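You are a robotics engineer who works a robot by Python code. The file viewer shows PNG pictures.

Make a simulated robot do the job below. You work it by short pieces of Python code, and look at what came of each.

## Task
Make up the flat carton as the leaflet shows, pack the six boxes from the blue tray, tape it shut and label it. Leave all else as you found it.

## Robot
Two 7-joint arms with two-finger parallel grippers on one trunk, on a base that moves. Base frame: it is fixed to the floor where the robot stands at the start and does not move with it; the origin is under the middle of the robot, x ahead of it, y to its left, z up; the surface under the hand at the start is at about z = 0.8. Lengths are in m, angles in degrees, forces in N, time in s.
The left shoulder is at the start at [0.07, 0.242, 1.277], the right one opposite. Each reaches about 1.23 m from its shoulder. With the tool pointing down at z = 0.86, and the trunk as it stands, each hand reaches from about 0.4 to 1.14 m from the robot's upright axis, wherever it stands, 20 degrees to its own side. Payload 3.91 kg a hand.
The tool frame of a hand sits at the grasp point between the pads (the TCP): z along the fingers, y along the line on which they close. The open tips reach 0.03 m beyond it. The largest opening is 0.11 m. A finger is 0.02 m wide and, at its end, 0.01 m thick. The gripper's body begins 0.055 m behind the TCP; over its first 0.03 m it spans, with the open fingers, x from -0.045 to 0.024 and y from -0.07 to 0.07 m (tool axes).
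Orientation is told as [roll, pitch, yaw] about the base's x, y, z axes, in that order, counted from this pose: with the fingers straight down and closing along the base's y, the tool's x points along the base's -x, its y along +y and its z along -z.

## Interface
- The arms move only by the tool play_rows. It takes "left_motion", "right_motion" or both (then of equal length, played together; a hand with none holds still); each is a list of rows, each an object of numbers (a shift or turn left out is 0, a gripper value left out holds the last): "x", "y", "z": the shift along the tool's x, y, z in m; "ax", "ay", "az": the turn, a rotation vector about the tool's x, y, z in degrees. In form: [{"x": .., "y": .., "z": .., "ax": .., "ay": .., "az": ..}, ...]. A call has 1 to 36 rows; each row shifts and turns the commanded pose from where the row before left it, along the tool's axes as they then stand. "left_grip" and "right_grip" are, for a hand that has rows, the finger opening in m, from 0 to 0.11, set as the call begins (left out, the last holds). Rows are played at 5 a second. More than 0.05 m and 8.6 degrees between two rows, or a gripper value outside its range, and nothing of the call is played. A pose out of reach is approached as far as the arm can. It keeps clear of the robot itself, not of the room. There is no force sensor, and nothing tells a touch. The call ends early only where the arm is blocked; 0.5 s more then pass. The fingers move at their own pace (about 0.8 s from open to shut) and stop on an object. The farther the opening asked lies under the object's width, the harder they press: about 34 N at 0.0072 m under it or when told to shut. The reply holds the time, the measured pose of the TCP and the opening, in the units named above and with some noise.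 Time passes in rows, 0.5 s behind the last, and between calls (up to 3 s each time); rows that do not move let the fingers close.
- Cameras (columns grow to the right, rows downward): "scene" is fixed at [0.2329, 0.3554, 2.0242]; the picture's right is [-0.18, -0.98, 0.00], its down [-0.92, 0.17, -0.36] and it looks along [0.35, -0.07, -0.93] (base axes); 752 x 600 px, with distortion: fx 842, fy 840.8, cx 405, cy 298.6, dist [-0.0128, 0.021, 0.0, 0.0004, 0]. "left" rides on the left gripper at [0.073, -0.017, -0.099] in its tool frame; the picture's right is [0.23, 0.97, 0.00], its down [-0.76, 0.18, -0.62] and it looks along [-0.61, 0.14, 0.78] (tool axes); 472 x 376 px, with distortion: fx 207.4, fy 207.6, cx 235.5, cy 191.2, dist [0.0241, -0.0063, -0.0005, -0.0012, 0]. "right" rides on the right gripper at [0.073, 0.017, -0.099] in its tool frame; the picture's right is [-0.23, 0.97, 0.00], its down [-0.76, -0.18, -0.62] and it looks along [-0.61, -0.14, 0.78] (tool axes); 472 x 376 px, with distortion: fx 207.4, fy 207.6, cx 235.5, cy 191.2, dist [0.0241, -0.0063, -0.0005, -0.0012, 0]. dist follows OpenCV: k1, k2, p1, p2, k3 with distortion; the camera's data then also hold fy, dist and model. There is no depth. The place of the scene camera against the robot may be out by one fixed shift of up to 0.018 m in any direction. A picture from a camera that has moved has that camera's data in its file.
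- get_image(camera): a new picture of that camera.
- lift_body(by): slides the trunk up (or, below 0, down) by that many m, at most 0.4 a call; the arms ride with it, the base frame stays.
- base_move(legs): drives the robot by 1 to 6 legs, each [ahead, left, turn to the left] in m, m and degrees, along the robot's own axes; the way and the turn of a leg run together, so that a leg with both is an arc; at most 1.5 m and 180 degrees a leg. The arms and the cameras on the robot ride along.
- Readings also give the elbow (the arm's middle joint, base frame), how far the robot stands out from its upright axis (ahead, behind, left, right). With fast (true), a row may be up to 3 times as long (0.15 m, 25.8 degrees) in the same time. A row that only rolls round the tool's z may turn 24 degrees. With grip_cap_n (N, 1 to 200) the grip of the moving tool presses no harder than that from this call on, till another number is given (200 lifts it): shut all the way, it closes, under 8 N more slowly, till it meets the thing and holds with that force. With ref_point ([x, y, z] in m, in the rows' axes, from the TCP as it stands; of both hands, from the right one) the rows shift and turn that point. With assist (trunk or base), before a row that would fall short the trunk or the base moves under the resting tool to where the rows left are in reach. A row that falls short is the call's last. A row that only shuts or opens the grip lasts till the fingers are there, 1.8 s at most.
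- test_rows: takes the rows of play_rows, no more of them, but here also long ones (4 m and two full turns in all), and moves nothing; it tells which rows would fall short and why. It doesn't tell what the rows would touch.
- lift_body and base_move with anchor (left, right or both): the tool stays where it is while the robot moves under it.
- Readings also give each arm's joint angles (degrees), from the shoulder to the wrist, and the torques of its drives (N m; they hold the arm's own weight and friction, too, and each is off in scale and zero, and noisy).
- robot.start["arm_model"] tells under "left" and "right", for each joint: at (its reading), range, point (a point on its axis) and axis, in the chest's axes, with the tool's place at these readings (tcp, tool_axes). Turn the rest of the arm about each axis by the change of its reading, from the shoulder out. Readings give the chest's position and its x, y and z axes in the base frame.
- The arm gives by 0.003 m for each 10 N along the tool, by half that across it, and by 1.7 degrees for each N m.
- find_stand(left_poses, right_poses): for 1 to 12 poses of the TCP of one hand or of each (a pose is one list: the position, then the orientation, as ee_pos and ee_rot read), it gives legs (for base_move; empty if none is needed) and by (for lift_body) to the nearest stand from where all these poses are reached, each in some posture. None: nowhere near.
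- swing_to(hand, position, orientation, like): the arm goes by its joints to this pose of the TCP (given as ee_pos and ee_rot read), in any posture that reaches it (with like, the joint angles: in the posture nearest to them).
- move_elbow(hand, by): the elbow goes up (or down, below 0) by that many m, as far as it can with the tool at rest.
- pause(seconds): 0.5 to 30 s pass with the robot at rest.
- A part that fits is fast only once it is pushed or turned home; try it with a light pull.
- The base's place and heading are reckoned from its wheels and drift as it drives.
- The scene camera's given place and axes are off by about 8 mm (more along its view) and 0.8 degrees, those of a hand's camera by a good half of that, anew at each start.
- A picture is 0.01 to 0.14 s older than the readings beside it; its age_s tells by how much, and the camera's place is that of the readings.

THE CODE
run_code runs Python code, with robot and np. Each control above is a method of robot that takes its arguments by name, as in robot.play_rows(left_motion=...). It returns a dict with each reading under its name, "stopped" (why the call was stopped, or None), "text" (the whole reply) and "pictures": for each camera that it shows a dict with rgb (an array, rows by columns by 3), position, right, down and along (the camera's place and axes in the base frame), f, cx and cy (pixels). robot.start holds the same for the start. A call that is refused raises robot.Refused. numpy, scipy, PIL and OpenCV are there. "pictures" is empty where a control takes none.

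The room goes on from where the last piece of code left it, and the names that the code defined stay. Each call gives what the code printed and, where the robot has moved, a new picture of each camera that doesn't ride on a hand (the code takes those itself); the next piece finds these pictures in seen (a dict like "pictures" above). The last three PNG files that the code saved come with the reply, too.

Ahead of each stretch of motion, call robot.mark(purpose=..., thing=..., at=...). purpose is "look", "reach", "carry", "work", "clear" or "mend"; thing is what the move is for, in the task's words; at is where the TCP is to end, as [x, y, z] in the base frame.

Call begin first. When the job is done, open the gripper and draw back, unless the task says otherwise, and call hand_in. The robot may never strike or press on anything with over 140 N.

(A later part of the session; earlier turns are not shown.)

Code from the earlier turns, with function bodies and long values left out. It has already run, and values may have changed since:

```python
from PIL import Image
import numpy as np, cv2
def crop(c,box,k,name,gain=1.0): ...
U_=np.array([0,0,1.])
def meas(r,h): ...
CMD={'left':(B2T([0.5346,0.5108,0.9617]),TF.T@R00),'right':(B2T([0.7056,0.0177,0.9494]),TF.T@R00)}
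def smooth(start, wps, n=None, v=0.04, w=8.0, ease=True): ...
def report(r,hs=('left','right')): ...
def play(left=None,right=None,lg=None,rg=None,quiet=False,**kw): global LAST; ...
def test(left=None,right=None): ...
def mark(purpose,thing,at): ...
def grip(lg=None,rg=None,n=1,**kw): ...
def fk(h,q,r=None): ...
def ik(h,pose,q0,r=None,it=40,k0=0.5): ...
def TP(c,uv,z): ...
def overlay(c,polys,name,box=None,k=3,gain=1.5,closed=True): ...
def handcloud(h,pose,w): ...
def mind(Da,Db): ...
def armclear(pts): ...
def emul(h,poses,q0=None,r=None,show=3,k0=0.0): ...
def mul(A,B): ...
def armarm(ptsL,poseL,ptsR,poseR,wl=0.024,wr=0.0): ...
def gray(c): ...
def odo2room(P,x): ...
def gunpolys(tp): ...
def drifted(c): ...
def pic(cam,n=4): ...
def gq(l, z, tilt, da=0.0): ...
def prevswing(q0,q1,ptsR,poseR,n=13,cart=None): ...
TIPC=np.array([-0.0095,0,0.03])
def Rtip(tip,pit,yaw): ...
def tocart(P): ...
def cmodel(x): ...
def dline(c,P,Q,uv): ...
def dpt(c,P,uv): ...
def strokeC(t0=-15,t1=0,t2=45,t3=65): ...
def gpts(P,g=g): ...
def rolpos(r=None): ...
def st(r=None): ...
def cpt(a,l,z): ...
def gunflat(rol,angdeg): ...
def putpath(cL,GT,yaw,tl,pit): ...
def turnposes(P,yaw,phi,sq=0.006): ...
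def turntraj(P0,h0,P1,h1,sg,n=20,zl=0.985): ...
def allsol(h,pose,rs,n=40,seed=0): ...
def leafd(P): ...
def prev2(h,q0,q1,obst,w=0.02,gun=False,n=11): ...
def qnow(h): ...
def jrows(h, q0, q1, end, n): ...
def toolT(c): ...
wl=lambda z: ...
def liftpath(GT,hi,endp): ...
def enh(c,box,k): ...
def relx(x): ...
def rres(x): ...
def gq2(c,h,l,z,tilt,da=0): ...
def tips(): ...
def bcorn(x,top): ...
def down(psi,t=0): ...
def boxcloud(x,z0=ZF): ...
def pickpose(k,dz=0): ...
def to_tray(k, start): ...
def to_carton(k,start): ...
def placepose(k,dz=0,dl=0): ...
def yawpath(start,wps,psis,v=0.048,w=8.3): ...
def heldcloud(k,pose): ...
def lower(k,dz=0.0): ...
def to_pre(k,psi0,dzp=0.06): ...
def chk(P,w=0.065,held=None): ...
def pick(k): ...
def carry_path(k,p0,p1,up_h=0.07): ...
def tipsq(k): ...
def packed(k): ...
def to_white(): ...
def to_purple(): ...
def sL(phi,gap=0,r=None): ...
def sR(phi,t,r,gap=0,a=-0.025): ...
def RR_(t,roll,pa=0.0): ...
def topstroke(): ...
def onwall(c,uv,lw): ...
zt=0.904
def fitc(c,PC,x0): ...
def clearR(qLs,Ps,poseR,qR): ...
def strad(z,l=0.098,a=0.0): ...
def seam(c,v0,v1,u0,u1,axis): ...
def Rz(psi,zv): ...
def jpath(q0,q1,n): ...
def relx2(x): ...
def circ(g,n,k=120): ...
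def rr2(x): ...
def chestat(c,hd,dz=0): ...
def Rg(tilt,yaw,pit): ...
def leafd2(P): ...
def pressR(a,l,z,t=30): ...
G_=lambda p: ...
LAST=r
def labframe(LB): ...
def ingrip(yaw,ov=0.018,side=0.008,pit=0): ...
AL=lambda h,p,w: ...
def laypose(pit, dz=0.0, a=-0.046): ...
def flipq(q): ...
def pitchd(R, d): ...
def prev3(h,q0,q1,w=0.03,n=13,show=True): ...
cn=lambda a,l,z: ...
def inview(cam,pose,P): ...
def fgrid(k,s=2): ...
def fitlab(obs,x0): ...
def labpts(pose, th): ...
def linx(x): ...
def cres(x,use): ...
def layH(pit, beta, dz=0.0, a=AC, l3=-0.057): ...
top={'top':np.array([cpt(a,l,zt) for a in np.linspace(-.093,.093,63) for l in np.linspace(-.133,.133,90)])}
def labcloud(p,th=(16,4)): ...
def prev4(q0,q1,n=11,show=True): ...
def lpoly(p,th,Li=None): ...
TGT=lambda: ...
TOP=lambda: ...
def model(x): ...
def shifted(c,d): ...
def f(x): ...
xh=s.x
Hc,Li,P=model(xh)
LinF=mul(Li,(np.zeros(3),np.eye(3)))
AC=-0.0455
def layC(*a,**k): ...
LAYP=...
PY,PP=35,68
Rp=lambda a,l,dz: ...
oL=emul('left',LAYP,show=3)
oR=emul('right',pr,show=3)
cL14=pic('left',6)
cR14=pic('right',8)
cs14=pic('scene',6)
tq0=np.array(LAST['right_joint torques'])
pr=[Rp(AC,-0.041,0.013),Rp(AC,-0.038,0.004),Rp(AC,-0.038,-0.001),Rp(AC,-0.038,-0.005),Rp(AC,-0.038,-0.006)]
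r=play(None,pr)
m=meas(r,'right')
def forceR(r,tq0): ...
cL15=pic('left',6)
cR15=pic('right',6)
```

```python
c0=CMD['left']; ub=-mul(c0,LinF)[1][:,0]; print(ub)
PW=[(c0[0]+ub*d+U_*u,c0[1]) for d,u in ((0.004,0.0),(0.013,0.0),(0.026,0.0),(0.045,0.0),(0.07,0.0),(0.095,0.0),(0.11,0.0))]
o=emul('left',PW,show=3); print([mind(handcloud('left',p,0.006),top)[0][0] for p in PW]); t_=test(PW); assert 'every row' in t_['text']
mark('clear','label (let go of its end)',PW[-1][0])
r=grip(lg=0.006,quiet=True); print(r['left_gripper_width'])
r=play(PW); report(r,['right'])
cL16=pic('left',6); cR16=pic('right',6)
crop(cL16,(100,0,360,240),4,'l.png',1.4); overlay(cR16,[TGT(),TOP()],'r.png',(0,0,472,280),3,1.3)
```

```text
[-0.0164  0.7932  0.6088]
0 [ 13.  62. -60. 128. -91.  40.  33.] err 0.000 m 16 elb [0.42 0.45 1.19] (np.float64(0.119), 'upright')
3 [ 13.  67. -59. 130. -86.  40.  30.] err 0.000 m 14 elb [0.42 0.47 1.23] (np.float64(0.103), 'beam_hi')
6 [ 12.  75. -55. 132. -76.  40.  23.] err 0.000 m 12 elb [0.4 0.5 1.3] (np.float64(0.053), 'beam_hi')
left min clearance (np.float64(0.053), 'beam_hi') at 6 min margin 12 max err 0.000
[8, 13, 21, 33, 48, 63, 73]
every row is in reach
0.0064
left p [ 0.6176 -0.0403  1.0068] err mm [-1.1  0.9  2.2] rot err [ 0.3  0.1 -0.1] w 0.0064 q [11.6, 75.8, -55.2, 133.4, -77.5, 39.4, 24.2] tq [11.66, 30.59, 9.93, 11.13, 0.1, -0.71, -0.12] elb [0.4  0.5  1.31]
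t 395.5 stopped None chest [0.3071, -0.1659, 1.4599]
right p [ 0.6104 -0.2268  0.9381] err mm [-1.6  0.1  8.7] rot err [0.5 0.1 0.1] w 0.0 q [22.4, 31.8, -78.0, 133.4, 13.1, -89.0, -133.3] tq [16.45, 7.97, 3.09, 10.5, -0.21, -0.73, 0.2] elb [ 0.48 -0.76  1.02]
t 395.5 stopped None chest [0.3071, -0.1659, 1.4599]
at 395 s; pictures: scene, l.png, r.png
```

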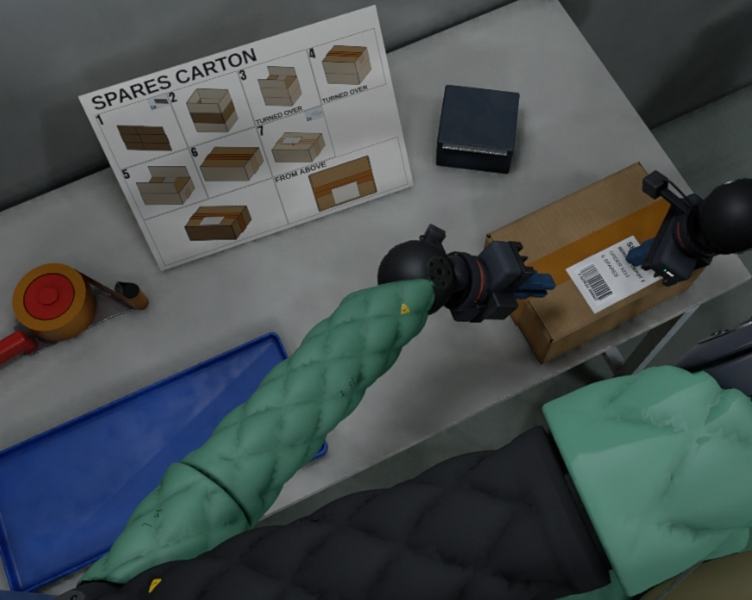

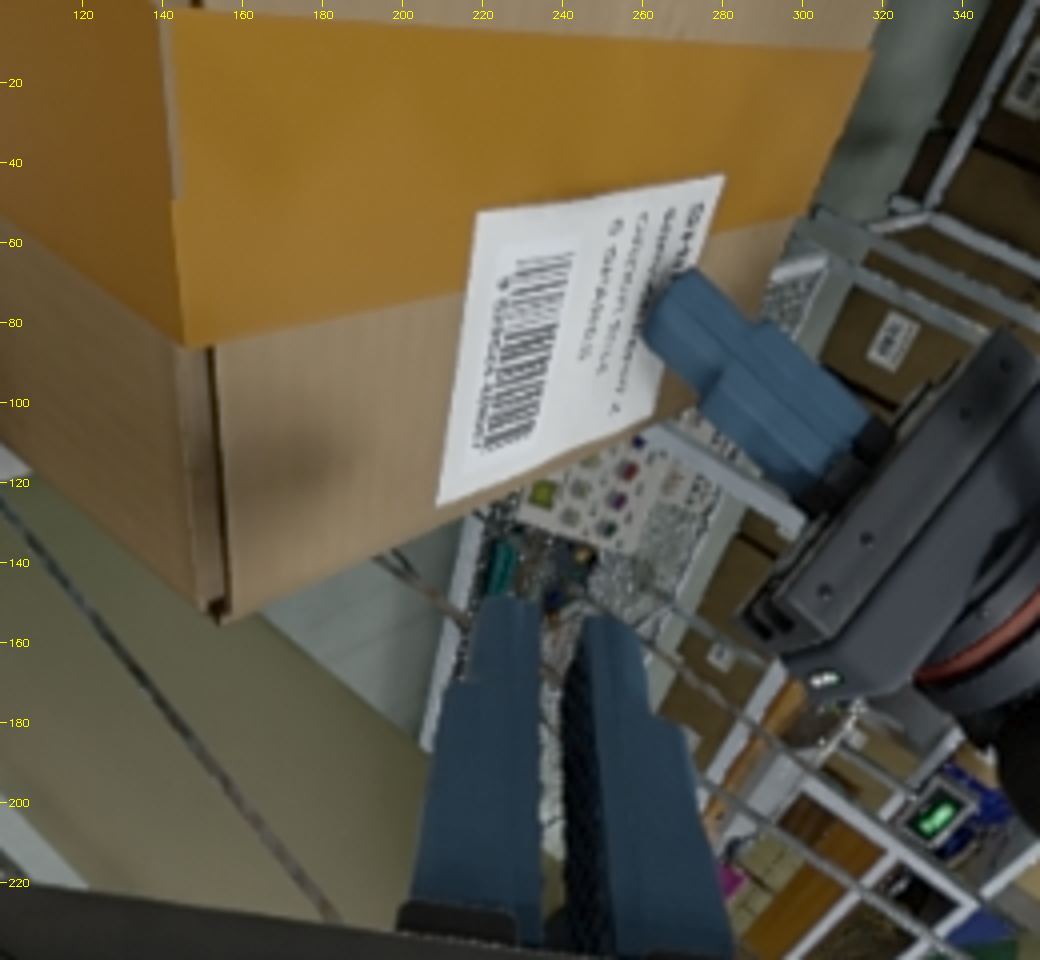

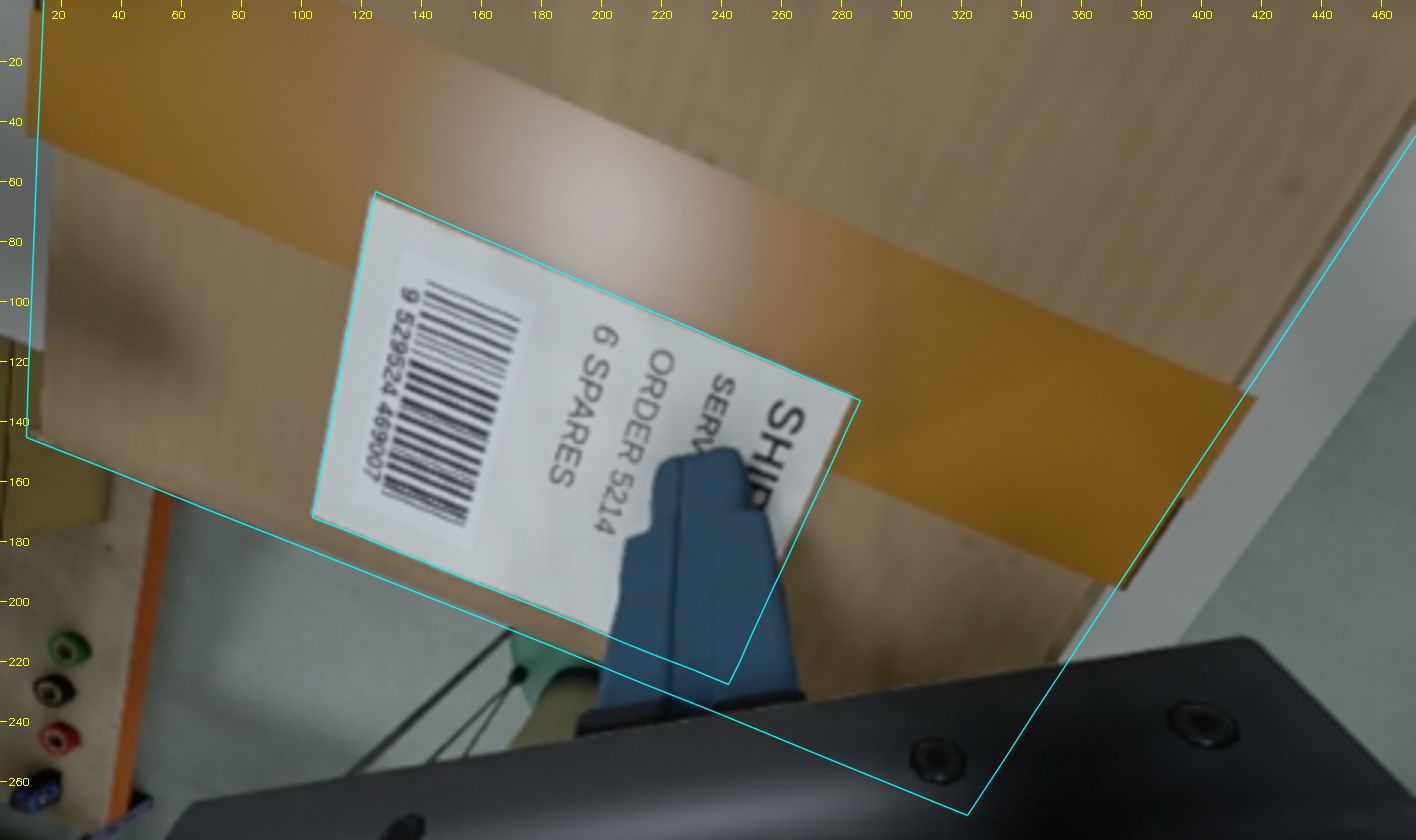

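```python
def dab(l0,l1,a0=AC,a1=AC,hold=3):
    return [Rp(a0,l0,0.005),Rp(a0+(a1-a0)*0.25,l0+(l1-l0)*0.25,0.012),Rp(a0+(a1-a0)*0.85,l0+(l1-l0)*0.85,0.011),Rp(a1,l1,0.004),Rp(a1,l1,-0.002),Rp(a1,l1,-0.006)]+[Rp(a1,l1,-0.006)]*hold
pr=dab(-0.038,0.0)+dab(0.0,0.039,hold=1)
oR=emul('right',pr,show=0); ptsL=fk('left',qnow('left'))[2]
print(np.min([armarm(ptsL,CMD['left'],b[2],q,0.006,0) for b,q in zip(oR,pr)],0))
t_=test(None,pr); assert 'every row' in t_['text']
mark('work','label (press it on)',pr[-1][0])
r=play(None,pr)
m=meas(r,'right'); print('tip',tocart(m[0]+m[1]@TIPC))
cL17=pic('left',6); cR17=pic('right',6)
crop(cL17,(100,0,360,240),4,'l.png',1.4); overlay(cR17,[TGT(),TOP()],'r.png',(0,0,472,280),3,1.3)
```

```text
right min clearance (np.float64(0.186), 'table') at 14 min margin 11 max err 0.000
[0.205 0.116 0.185 0.038]
every row is in reach
right p [ 0.6075 -0.1497  0.9361] err mm [-3.   0.2  6.7] rot err [0.1 0.1 0. ] w 0.0 q [23.1, 22.4, -79.9, 128.5, 10.9, -93.6, -131.9] tq [17.46, -0.92, 1.94, 12.56, 0.08, -0.07, 0.11] elb [ 0.5  -0.68  0.99]
t 398.7 stopped None chest [0.306, -0.1664, 1.4587]
tip [-0.0485  0.0393  0.9047]
at 399 s; pictures: scene, l.png, r.png
```

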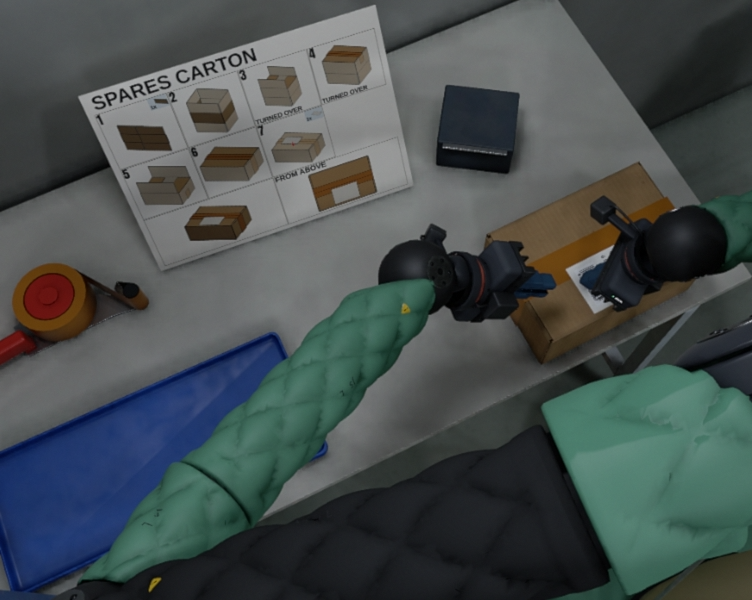

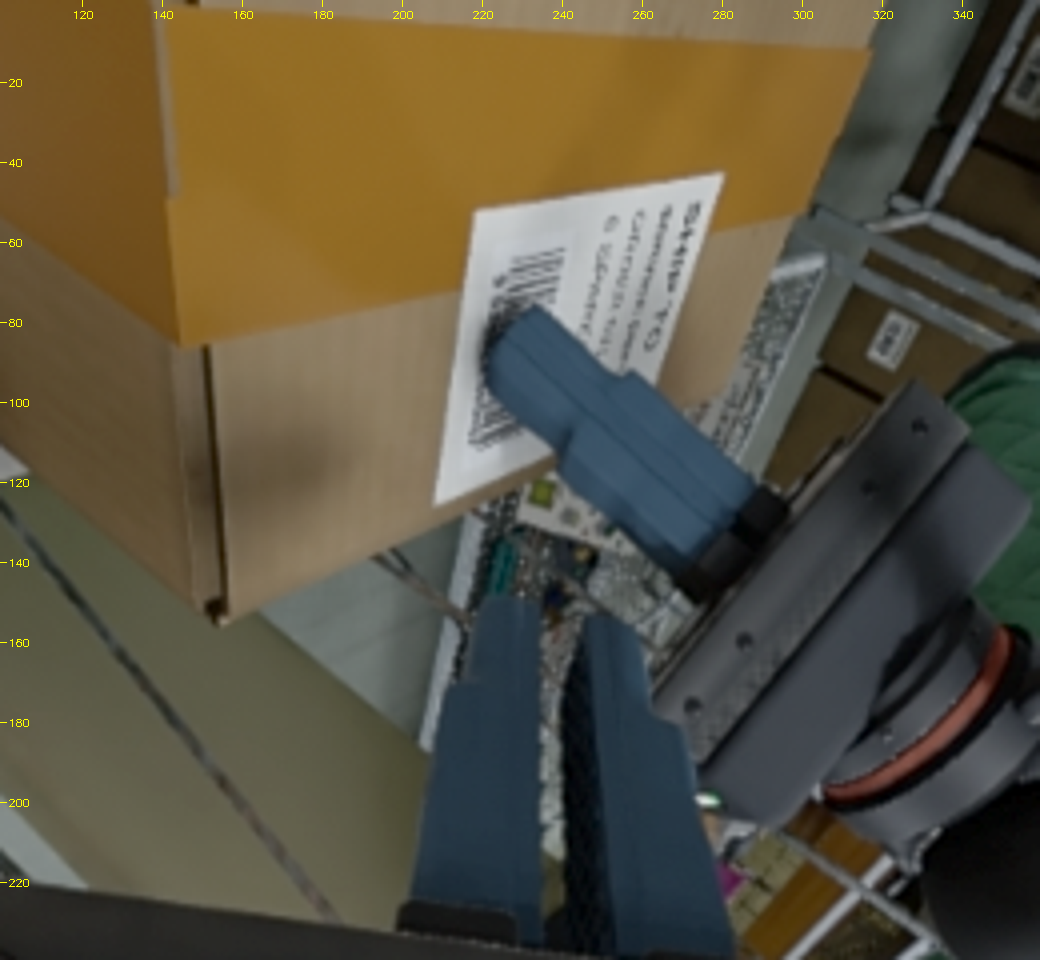

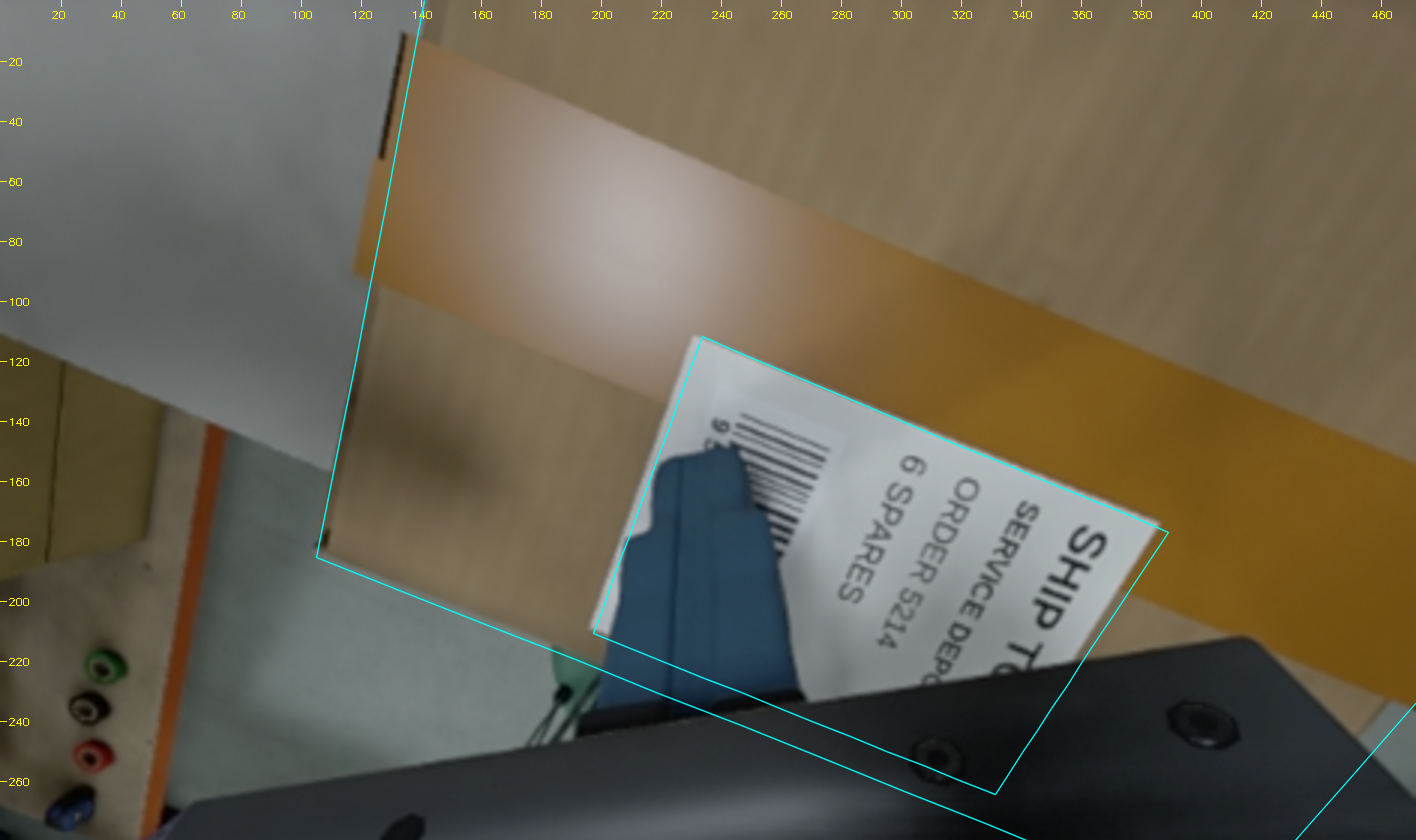

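```python
cl=CMD['left']; cr=CMD['right']
RE=Rtip(cpt(0.0,-0.17,zt+0.085),48,35)
pr=smooth(cr,[Rp(AC,0.036,0.03),Rtip(cpt(-0.02,-0.03,zt+0.075),62,35),RE],v=0.04)
oR=emul('right',pr,show=2); print([mind(handcloud('right',p,0.07),top)[0][0] for p in pr])
for E in ([0.70,0.07,1.01],[0.72,0.09,1.0],[0.74,0.06,1.02]):
    LE=(np.array(E),cl[1]); pl=smooth(cl,[LE],n=len(pr)); oL=emul('left',pl,show=0); print(E,oL[-1][0].round(0),oL[-1][2][3].round(2),'leaf %.3f'%leafd2(AL('left',LE,0.07)),np.min([armarm(a[2],p,b[2],q,0.07,0.07) for a,p,b,q in zip(oL,pl,oR,pr)],0))
```

```text
0 [  24.   22.  -79.  129.   12.  -95. -132.] err 0.000 m 15 elb [ 0.5  -0.67  0.99] (np.float64(0.194), 'table')
2 [  26.   28.  -76.  136.   14.  -93. -133.] err 0.000 m 8 elb [ 0.51 -0.73  1.02] (np.float64(0.242), 'table')
4 [  25.   39.  -73.  141.   12.  -83. -134.] err 0.000 m 3 elb [ 0.48 -0.82  1.06] (np.float64(0.287), 'table')
6 [  22.   51.  -71.  143.    8.  -68. -133.] err 0.005 m 1 elb [ 0.42 -0.9   1.12] (np.float64(0.304), 'table')
7 [  21.   54.  -70.  143.    7.  -65. -133.] err 0.009 m 1 elb [ 0.41 -0.92  1.14] (np.float64(0.302), 'table')
right min clearance (np.float64(0.194), 'table') at 0 min margin 1 max err 0.009
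[16, 44, 63, 75, 78, 81, 83, 85]
left min clearance (np.float64(0.038), 'beam_hi') at 7 min margin 13 max err 0.000
[0.7, 0.07, 1.01] [ 13.  80. -49. 121. -57.  49.   5.] [0.39 0.51 1.35] leaf 0.226 [0.223 0.112 0.196 0.04 ]
left min clearance (np.float64(0.041), 'beam_hi') at 5 min margin 13 max err 0.000
[0.72, 0.09, 1.0] [ 13.  79. -49. 117. -55.  52.   3.] [0.4  0.51 1.34] leaf 0.205 [0.225 0.114 0.197 0.042]
left min clearance (np.float64(0.047), 'beam_hi') at 3 min margin 13 max err 0.000
[0.74, 0.06, 1.02] [ 17.  76. -48. 118. -59.  53.   9.] [0.41 0.5  1.32] leaf 0.196 [0.223 0.112 0.195 0.043]
at 399 s; pictures: none, as the robot has not moved
```

```python
RE=Rtip(cpt(0.06,-0.17,zt+0.09),52,35)
pr=smooth(cr,[Rp(AC,0.036,0.035),Rtip(cpt(0.0,-0.03,zt+0.075),62,35),RE],v=0.04)
LE=(np.array([0.745,0.06,1.02]),cl[1]); pl=smooth(cl,[LE],n=len(pr))
oR=emul('right',pr,show=0); oL=emul('left',pl,show=0); print(np.min([armarm(a[2],p,b[2],q,0.07,0.07) for a,p,b,q in zip(oL,pl,oR,pr)],0))
t_=test(pl,pr); assert 'every row' in t_['text'] and min(armclear(x[2])[0] for x in oL)>0.04 and max(x[1] for x in oR)<0.002
mark('clear','carton (hands clear)',RE[0])
# the right tips leave the label before they part
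pre=[Rp(AC,0.039,0.006)]
r=play(pl[:1],pre,lg=0.07,quiet=True) if False else None
r=play(pl,pr,lg=0.07,rg=0.06)
cL18=pic('left',6); cR18=pic('right',6); cs18=pic('scene',8)
crop(cL18,(0,0,472,376),2,'l.png',1.4); crop(cR18,(0,0,472,376),3,'r.png',1.3); crop(cs18,(0,0,752,600),2,'s.png',1.3)
```

```text
right min clearance (np.float64(0.195), 'table') at 0 min margin 5 max err 0.000
left min clearance (np.float64(0.048), 'beam_hi') at 2 min margin 13 max err 0.000
[0.223 0.113 0.194 0.042]
every row is in reach
left p [0.7467 0.0596 1.0193] err mm [ 1.7 -0.4 -0.7] rot err [-0.2  0.4  0. ] w 0.0705 q [16.3, 76.5, -47.9, 118.6, -59.0, 53.1, 9.7] tq [15.67, 33.1, 13.28, 8.17, 0.13, -0.64, -0.12] elb [0.41 0.5  1.32]
right p [ 0.7134 -0.3622  1.0265] err mm [ 0.2 -0.6  3. ] rot err [-0.1  0.2  0.1] w 0.0604 q [26.1, 51.3, -66.3, 140.3, 18.8, -68.4, -137.6] tq [21.85, 13.88, 7.83, 15.58, -0.48, 0.52, 0.45] elb [ 0.45 -0.9   1.14]
t 400.7 stopped None chest [0.308, -0.1672, 1.4575]
at 401 s; pictures: scene, l.png, r.png, s.png
```

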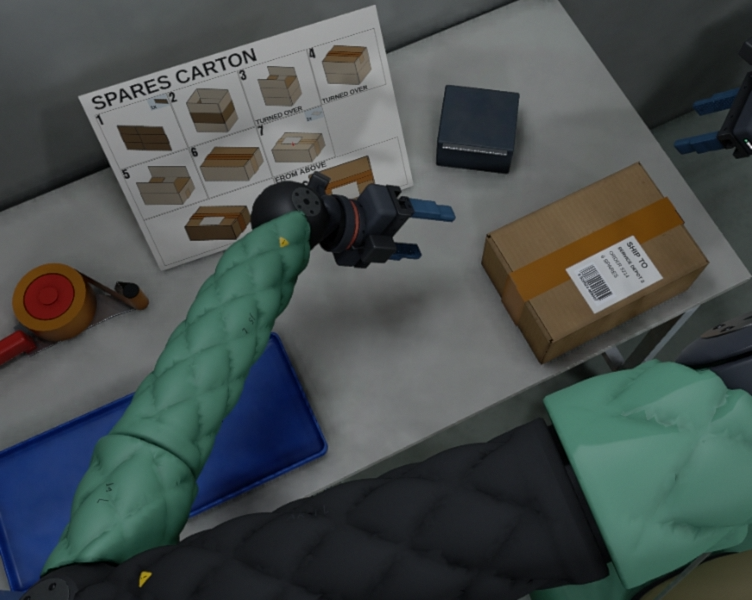

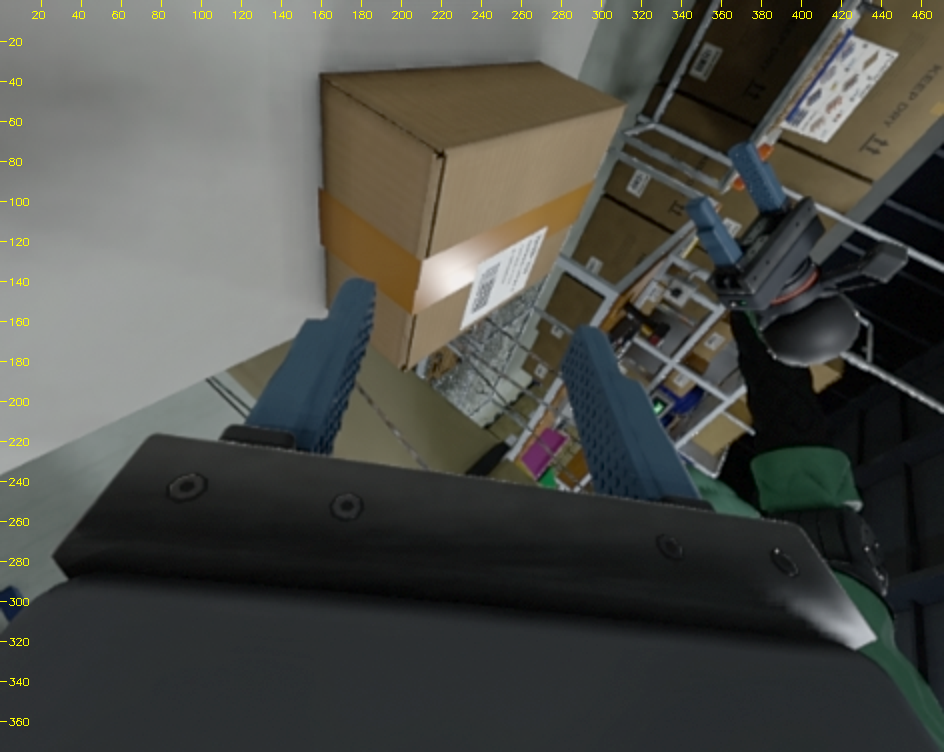

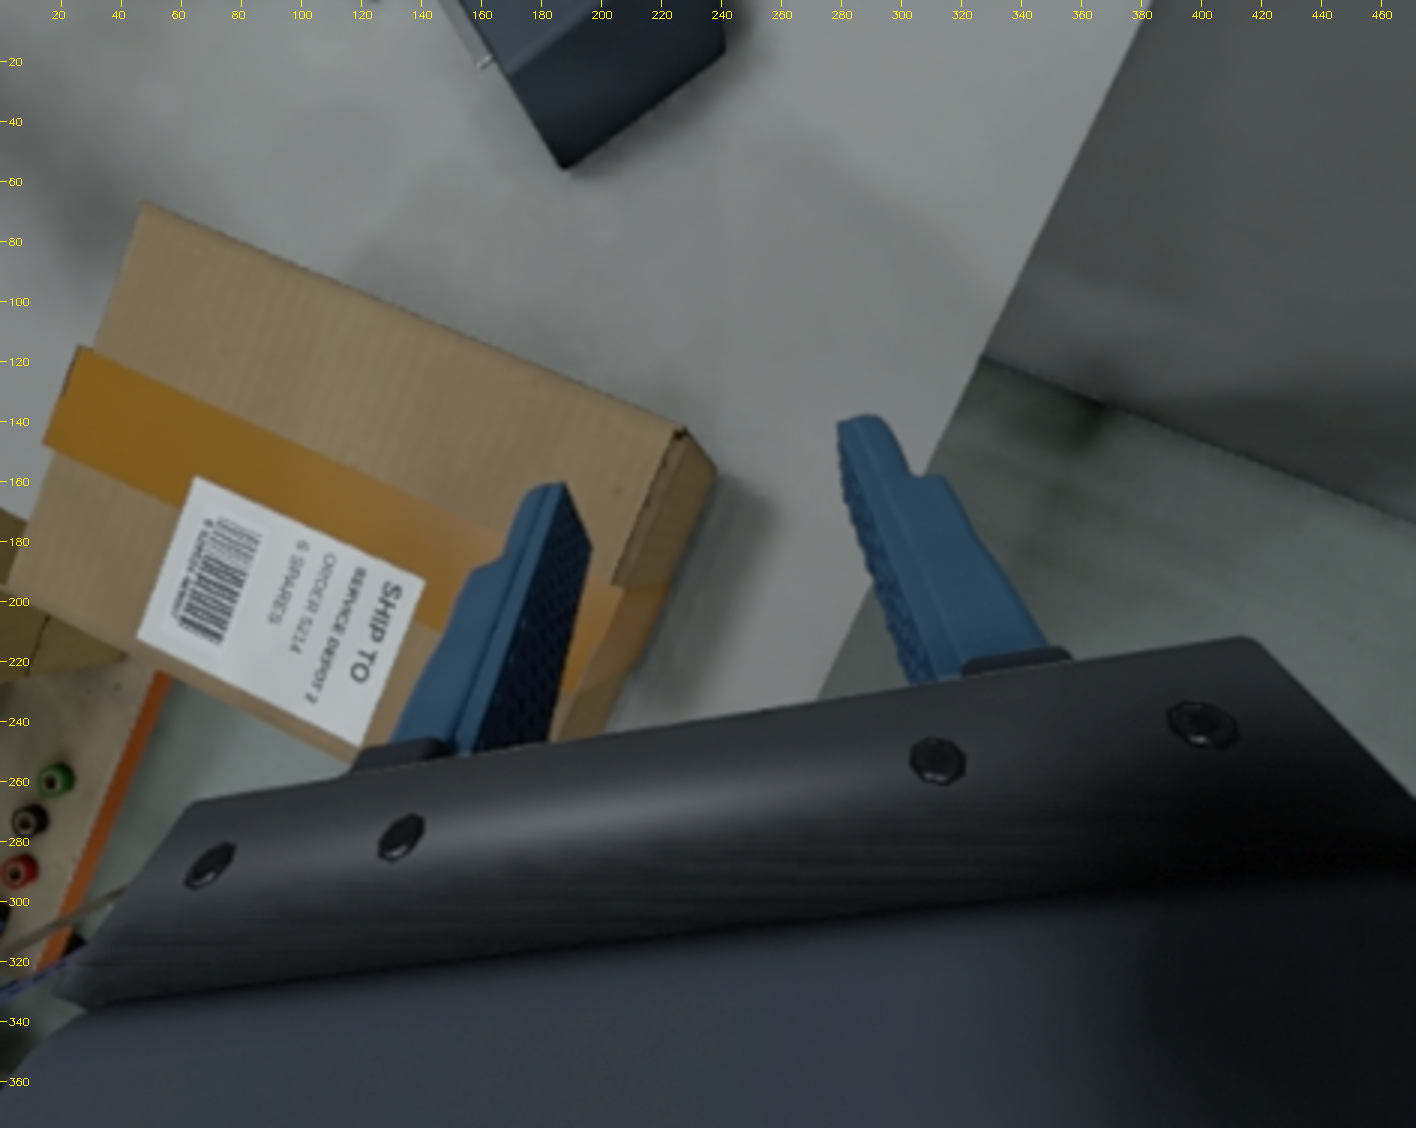

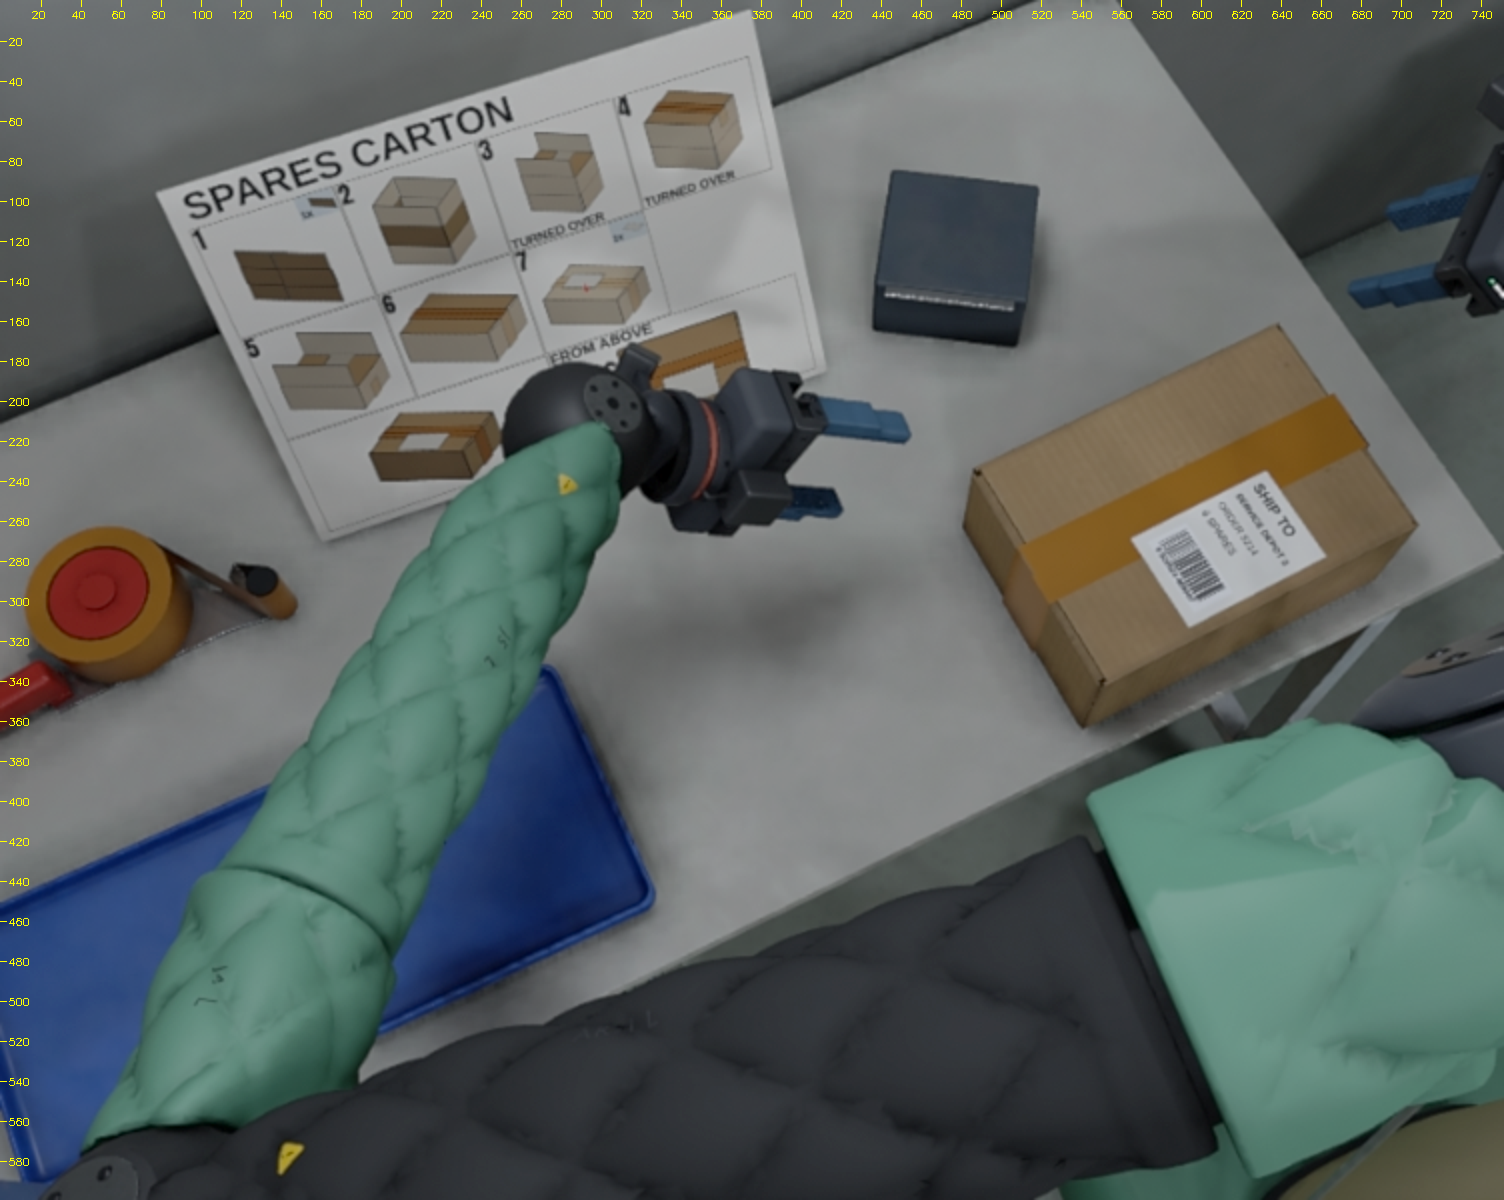

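```python
print('label corners on carton',tocart(TP(cR18,np.array([[64.5,158],[141.5,192.7],[119,248.5],[45,211.5]]),zt)))
st=robot.start['pictures']['scene']['rgb']; now=cs18['rgb']
Image.fromarray(np.hstack([np.clip(255*(a/255.)**(1/1.3),0,255).astype(np.uint8) for a in (st,now)])).save('a.png')
Image.fromarray(np.clip(255*((st*0.5+now*0.5)/255.)**(1/1.3),0,255).astype(np.uint8)).resize((1504,1200),Image.BICUBIC).save('b.png')
```

```text
label corners on carton [[-0.0075  0.0572  0.904 ]
 [-0.006  -0.0568  0.904 ]
 [-0.0832 -0.0568  0.904 ]
 [-0.0834  0.0568  0.904 ]]
at 401 s; pictures: a.png, b.png
```

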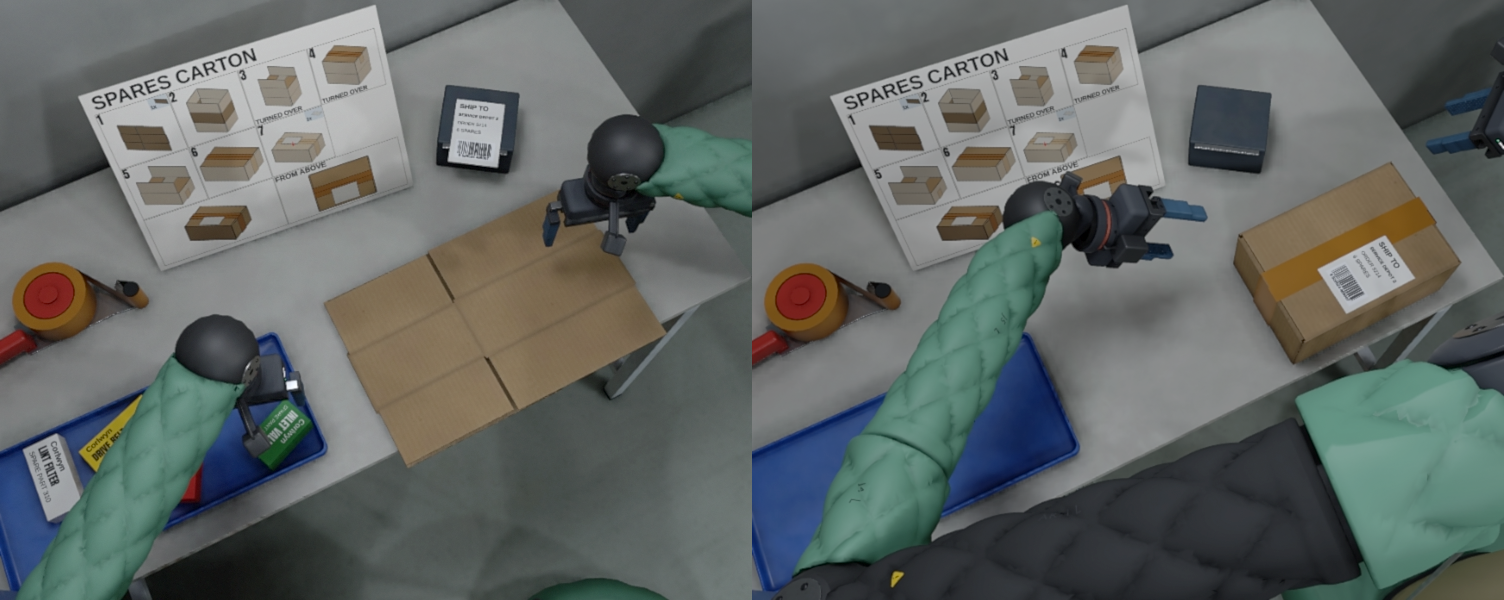

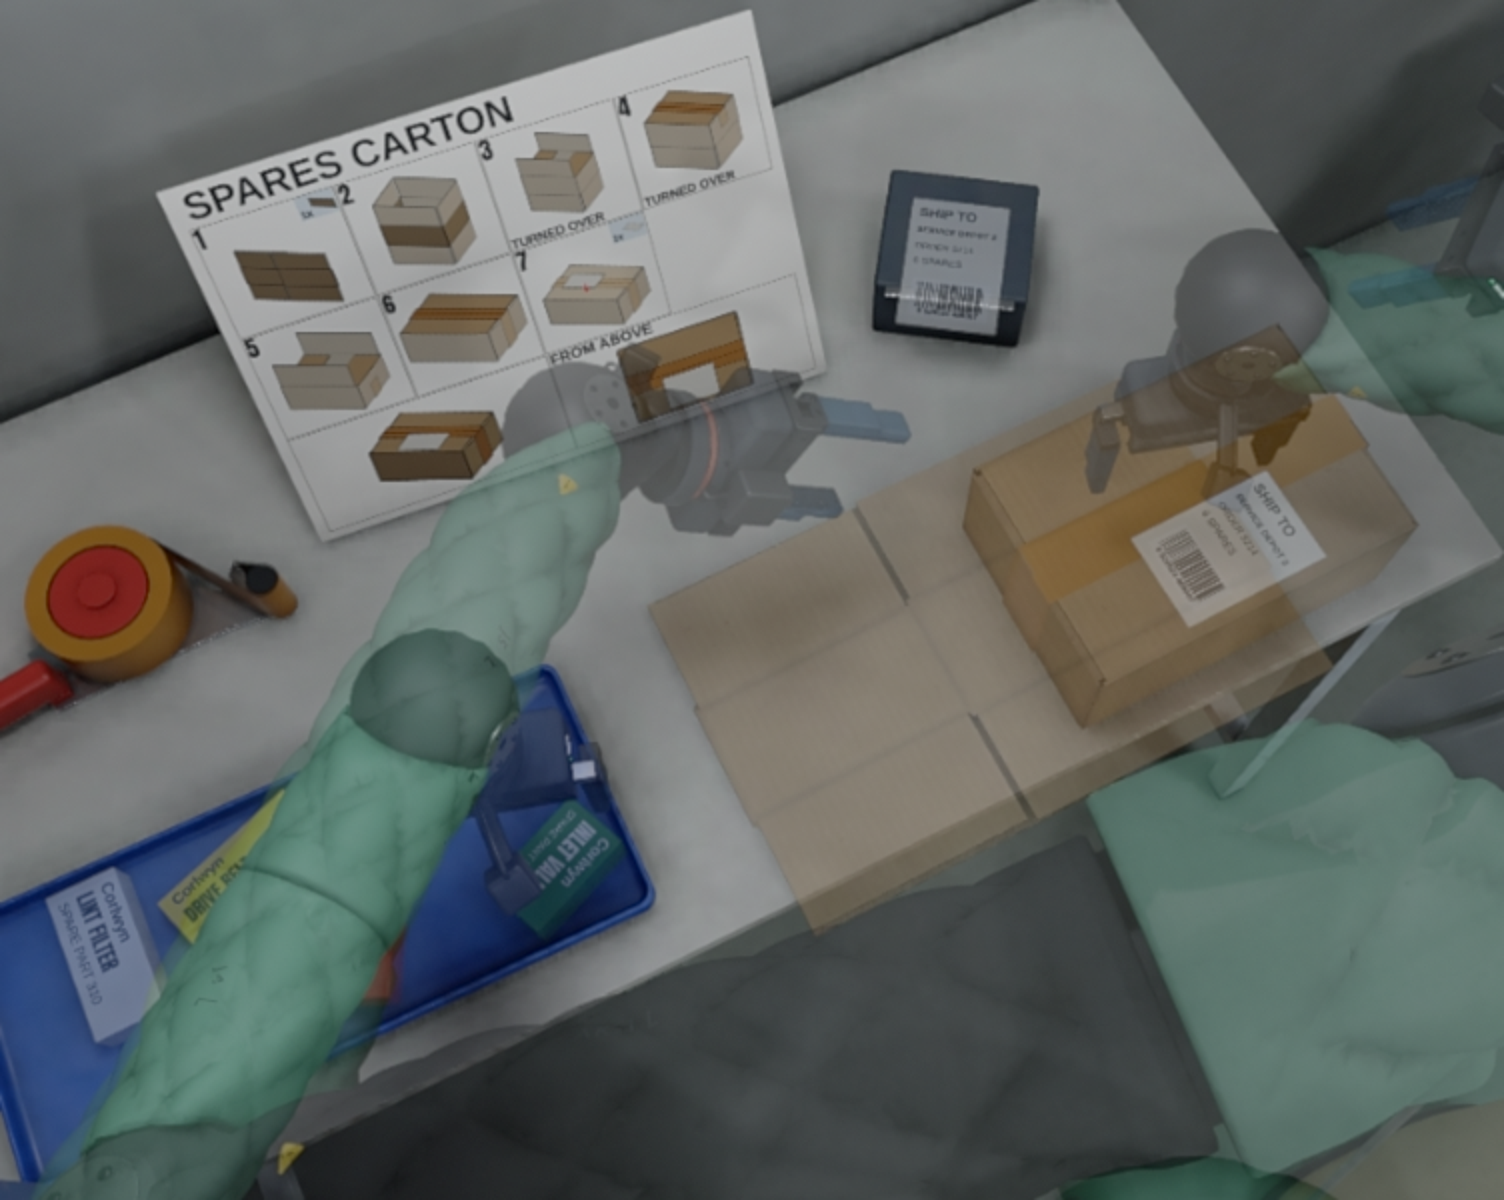

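Request:
hand_in()

```text
Handed in.
```

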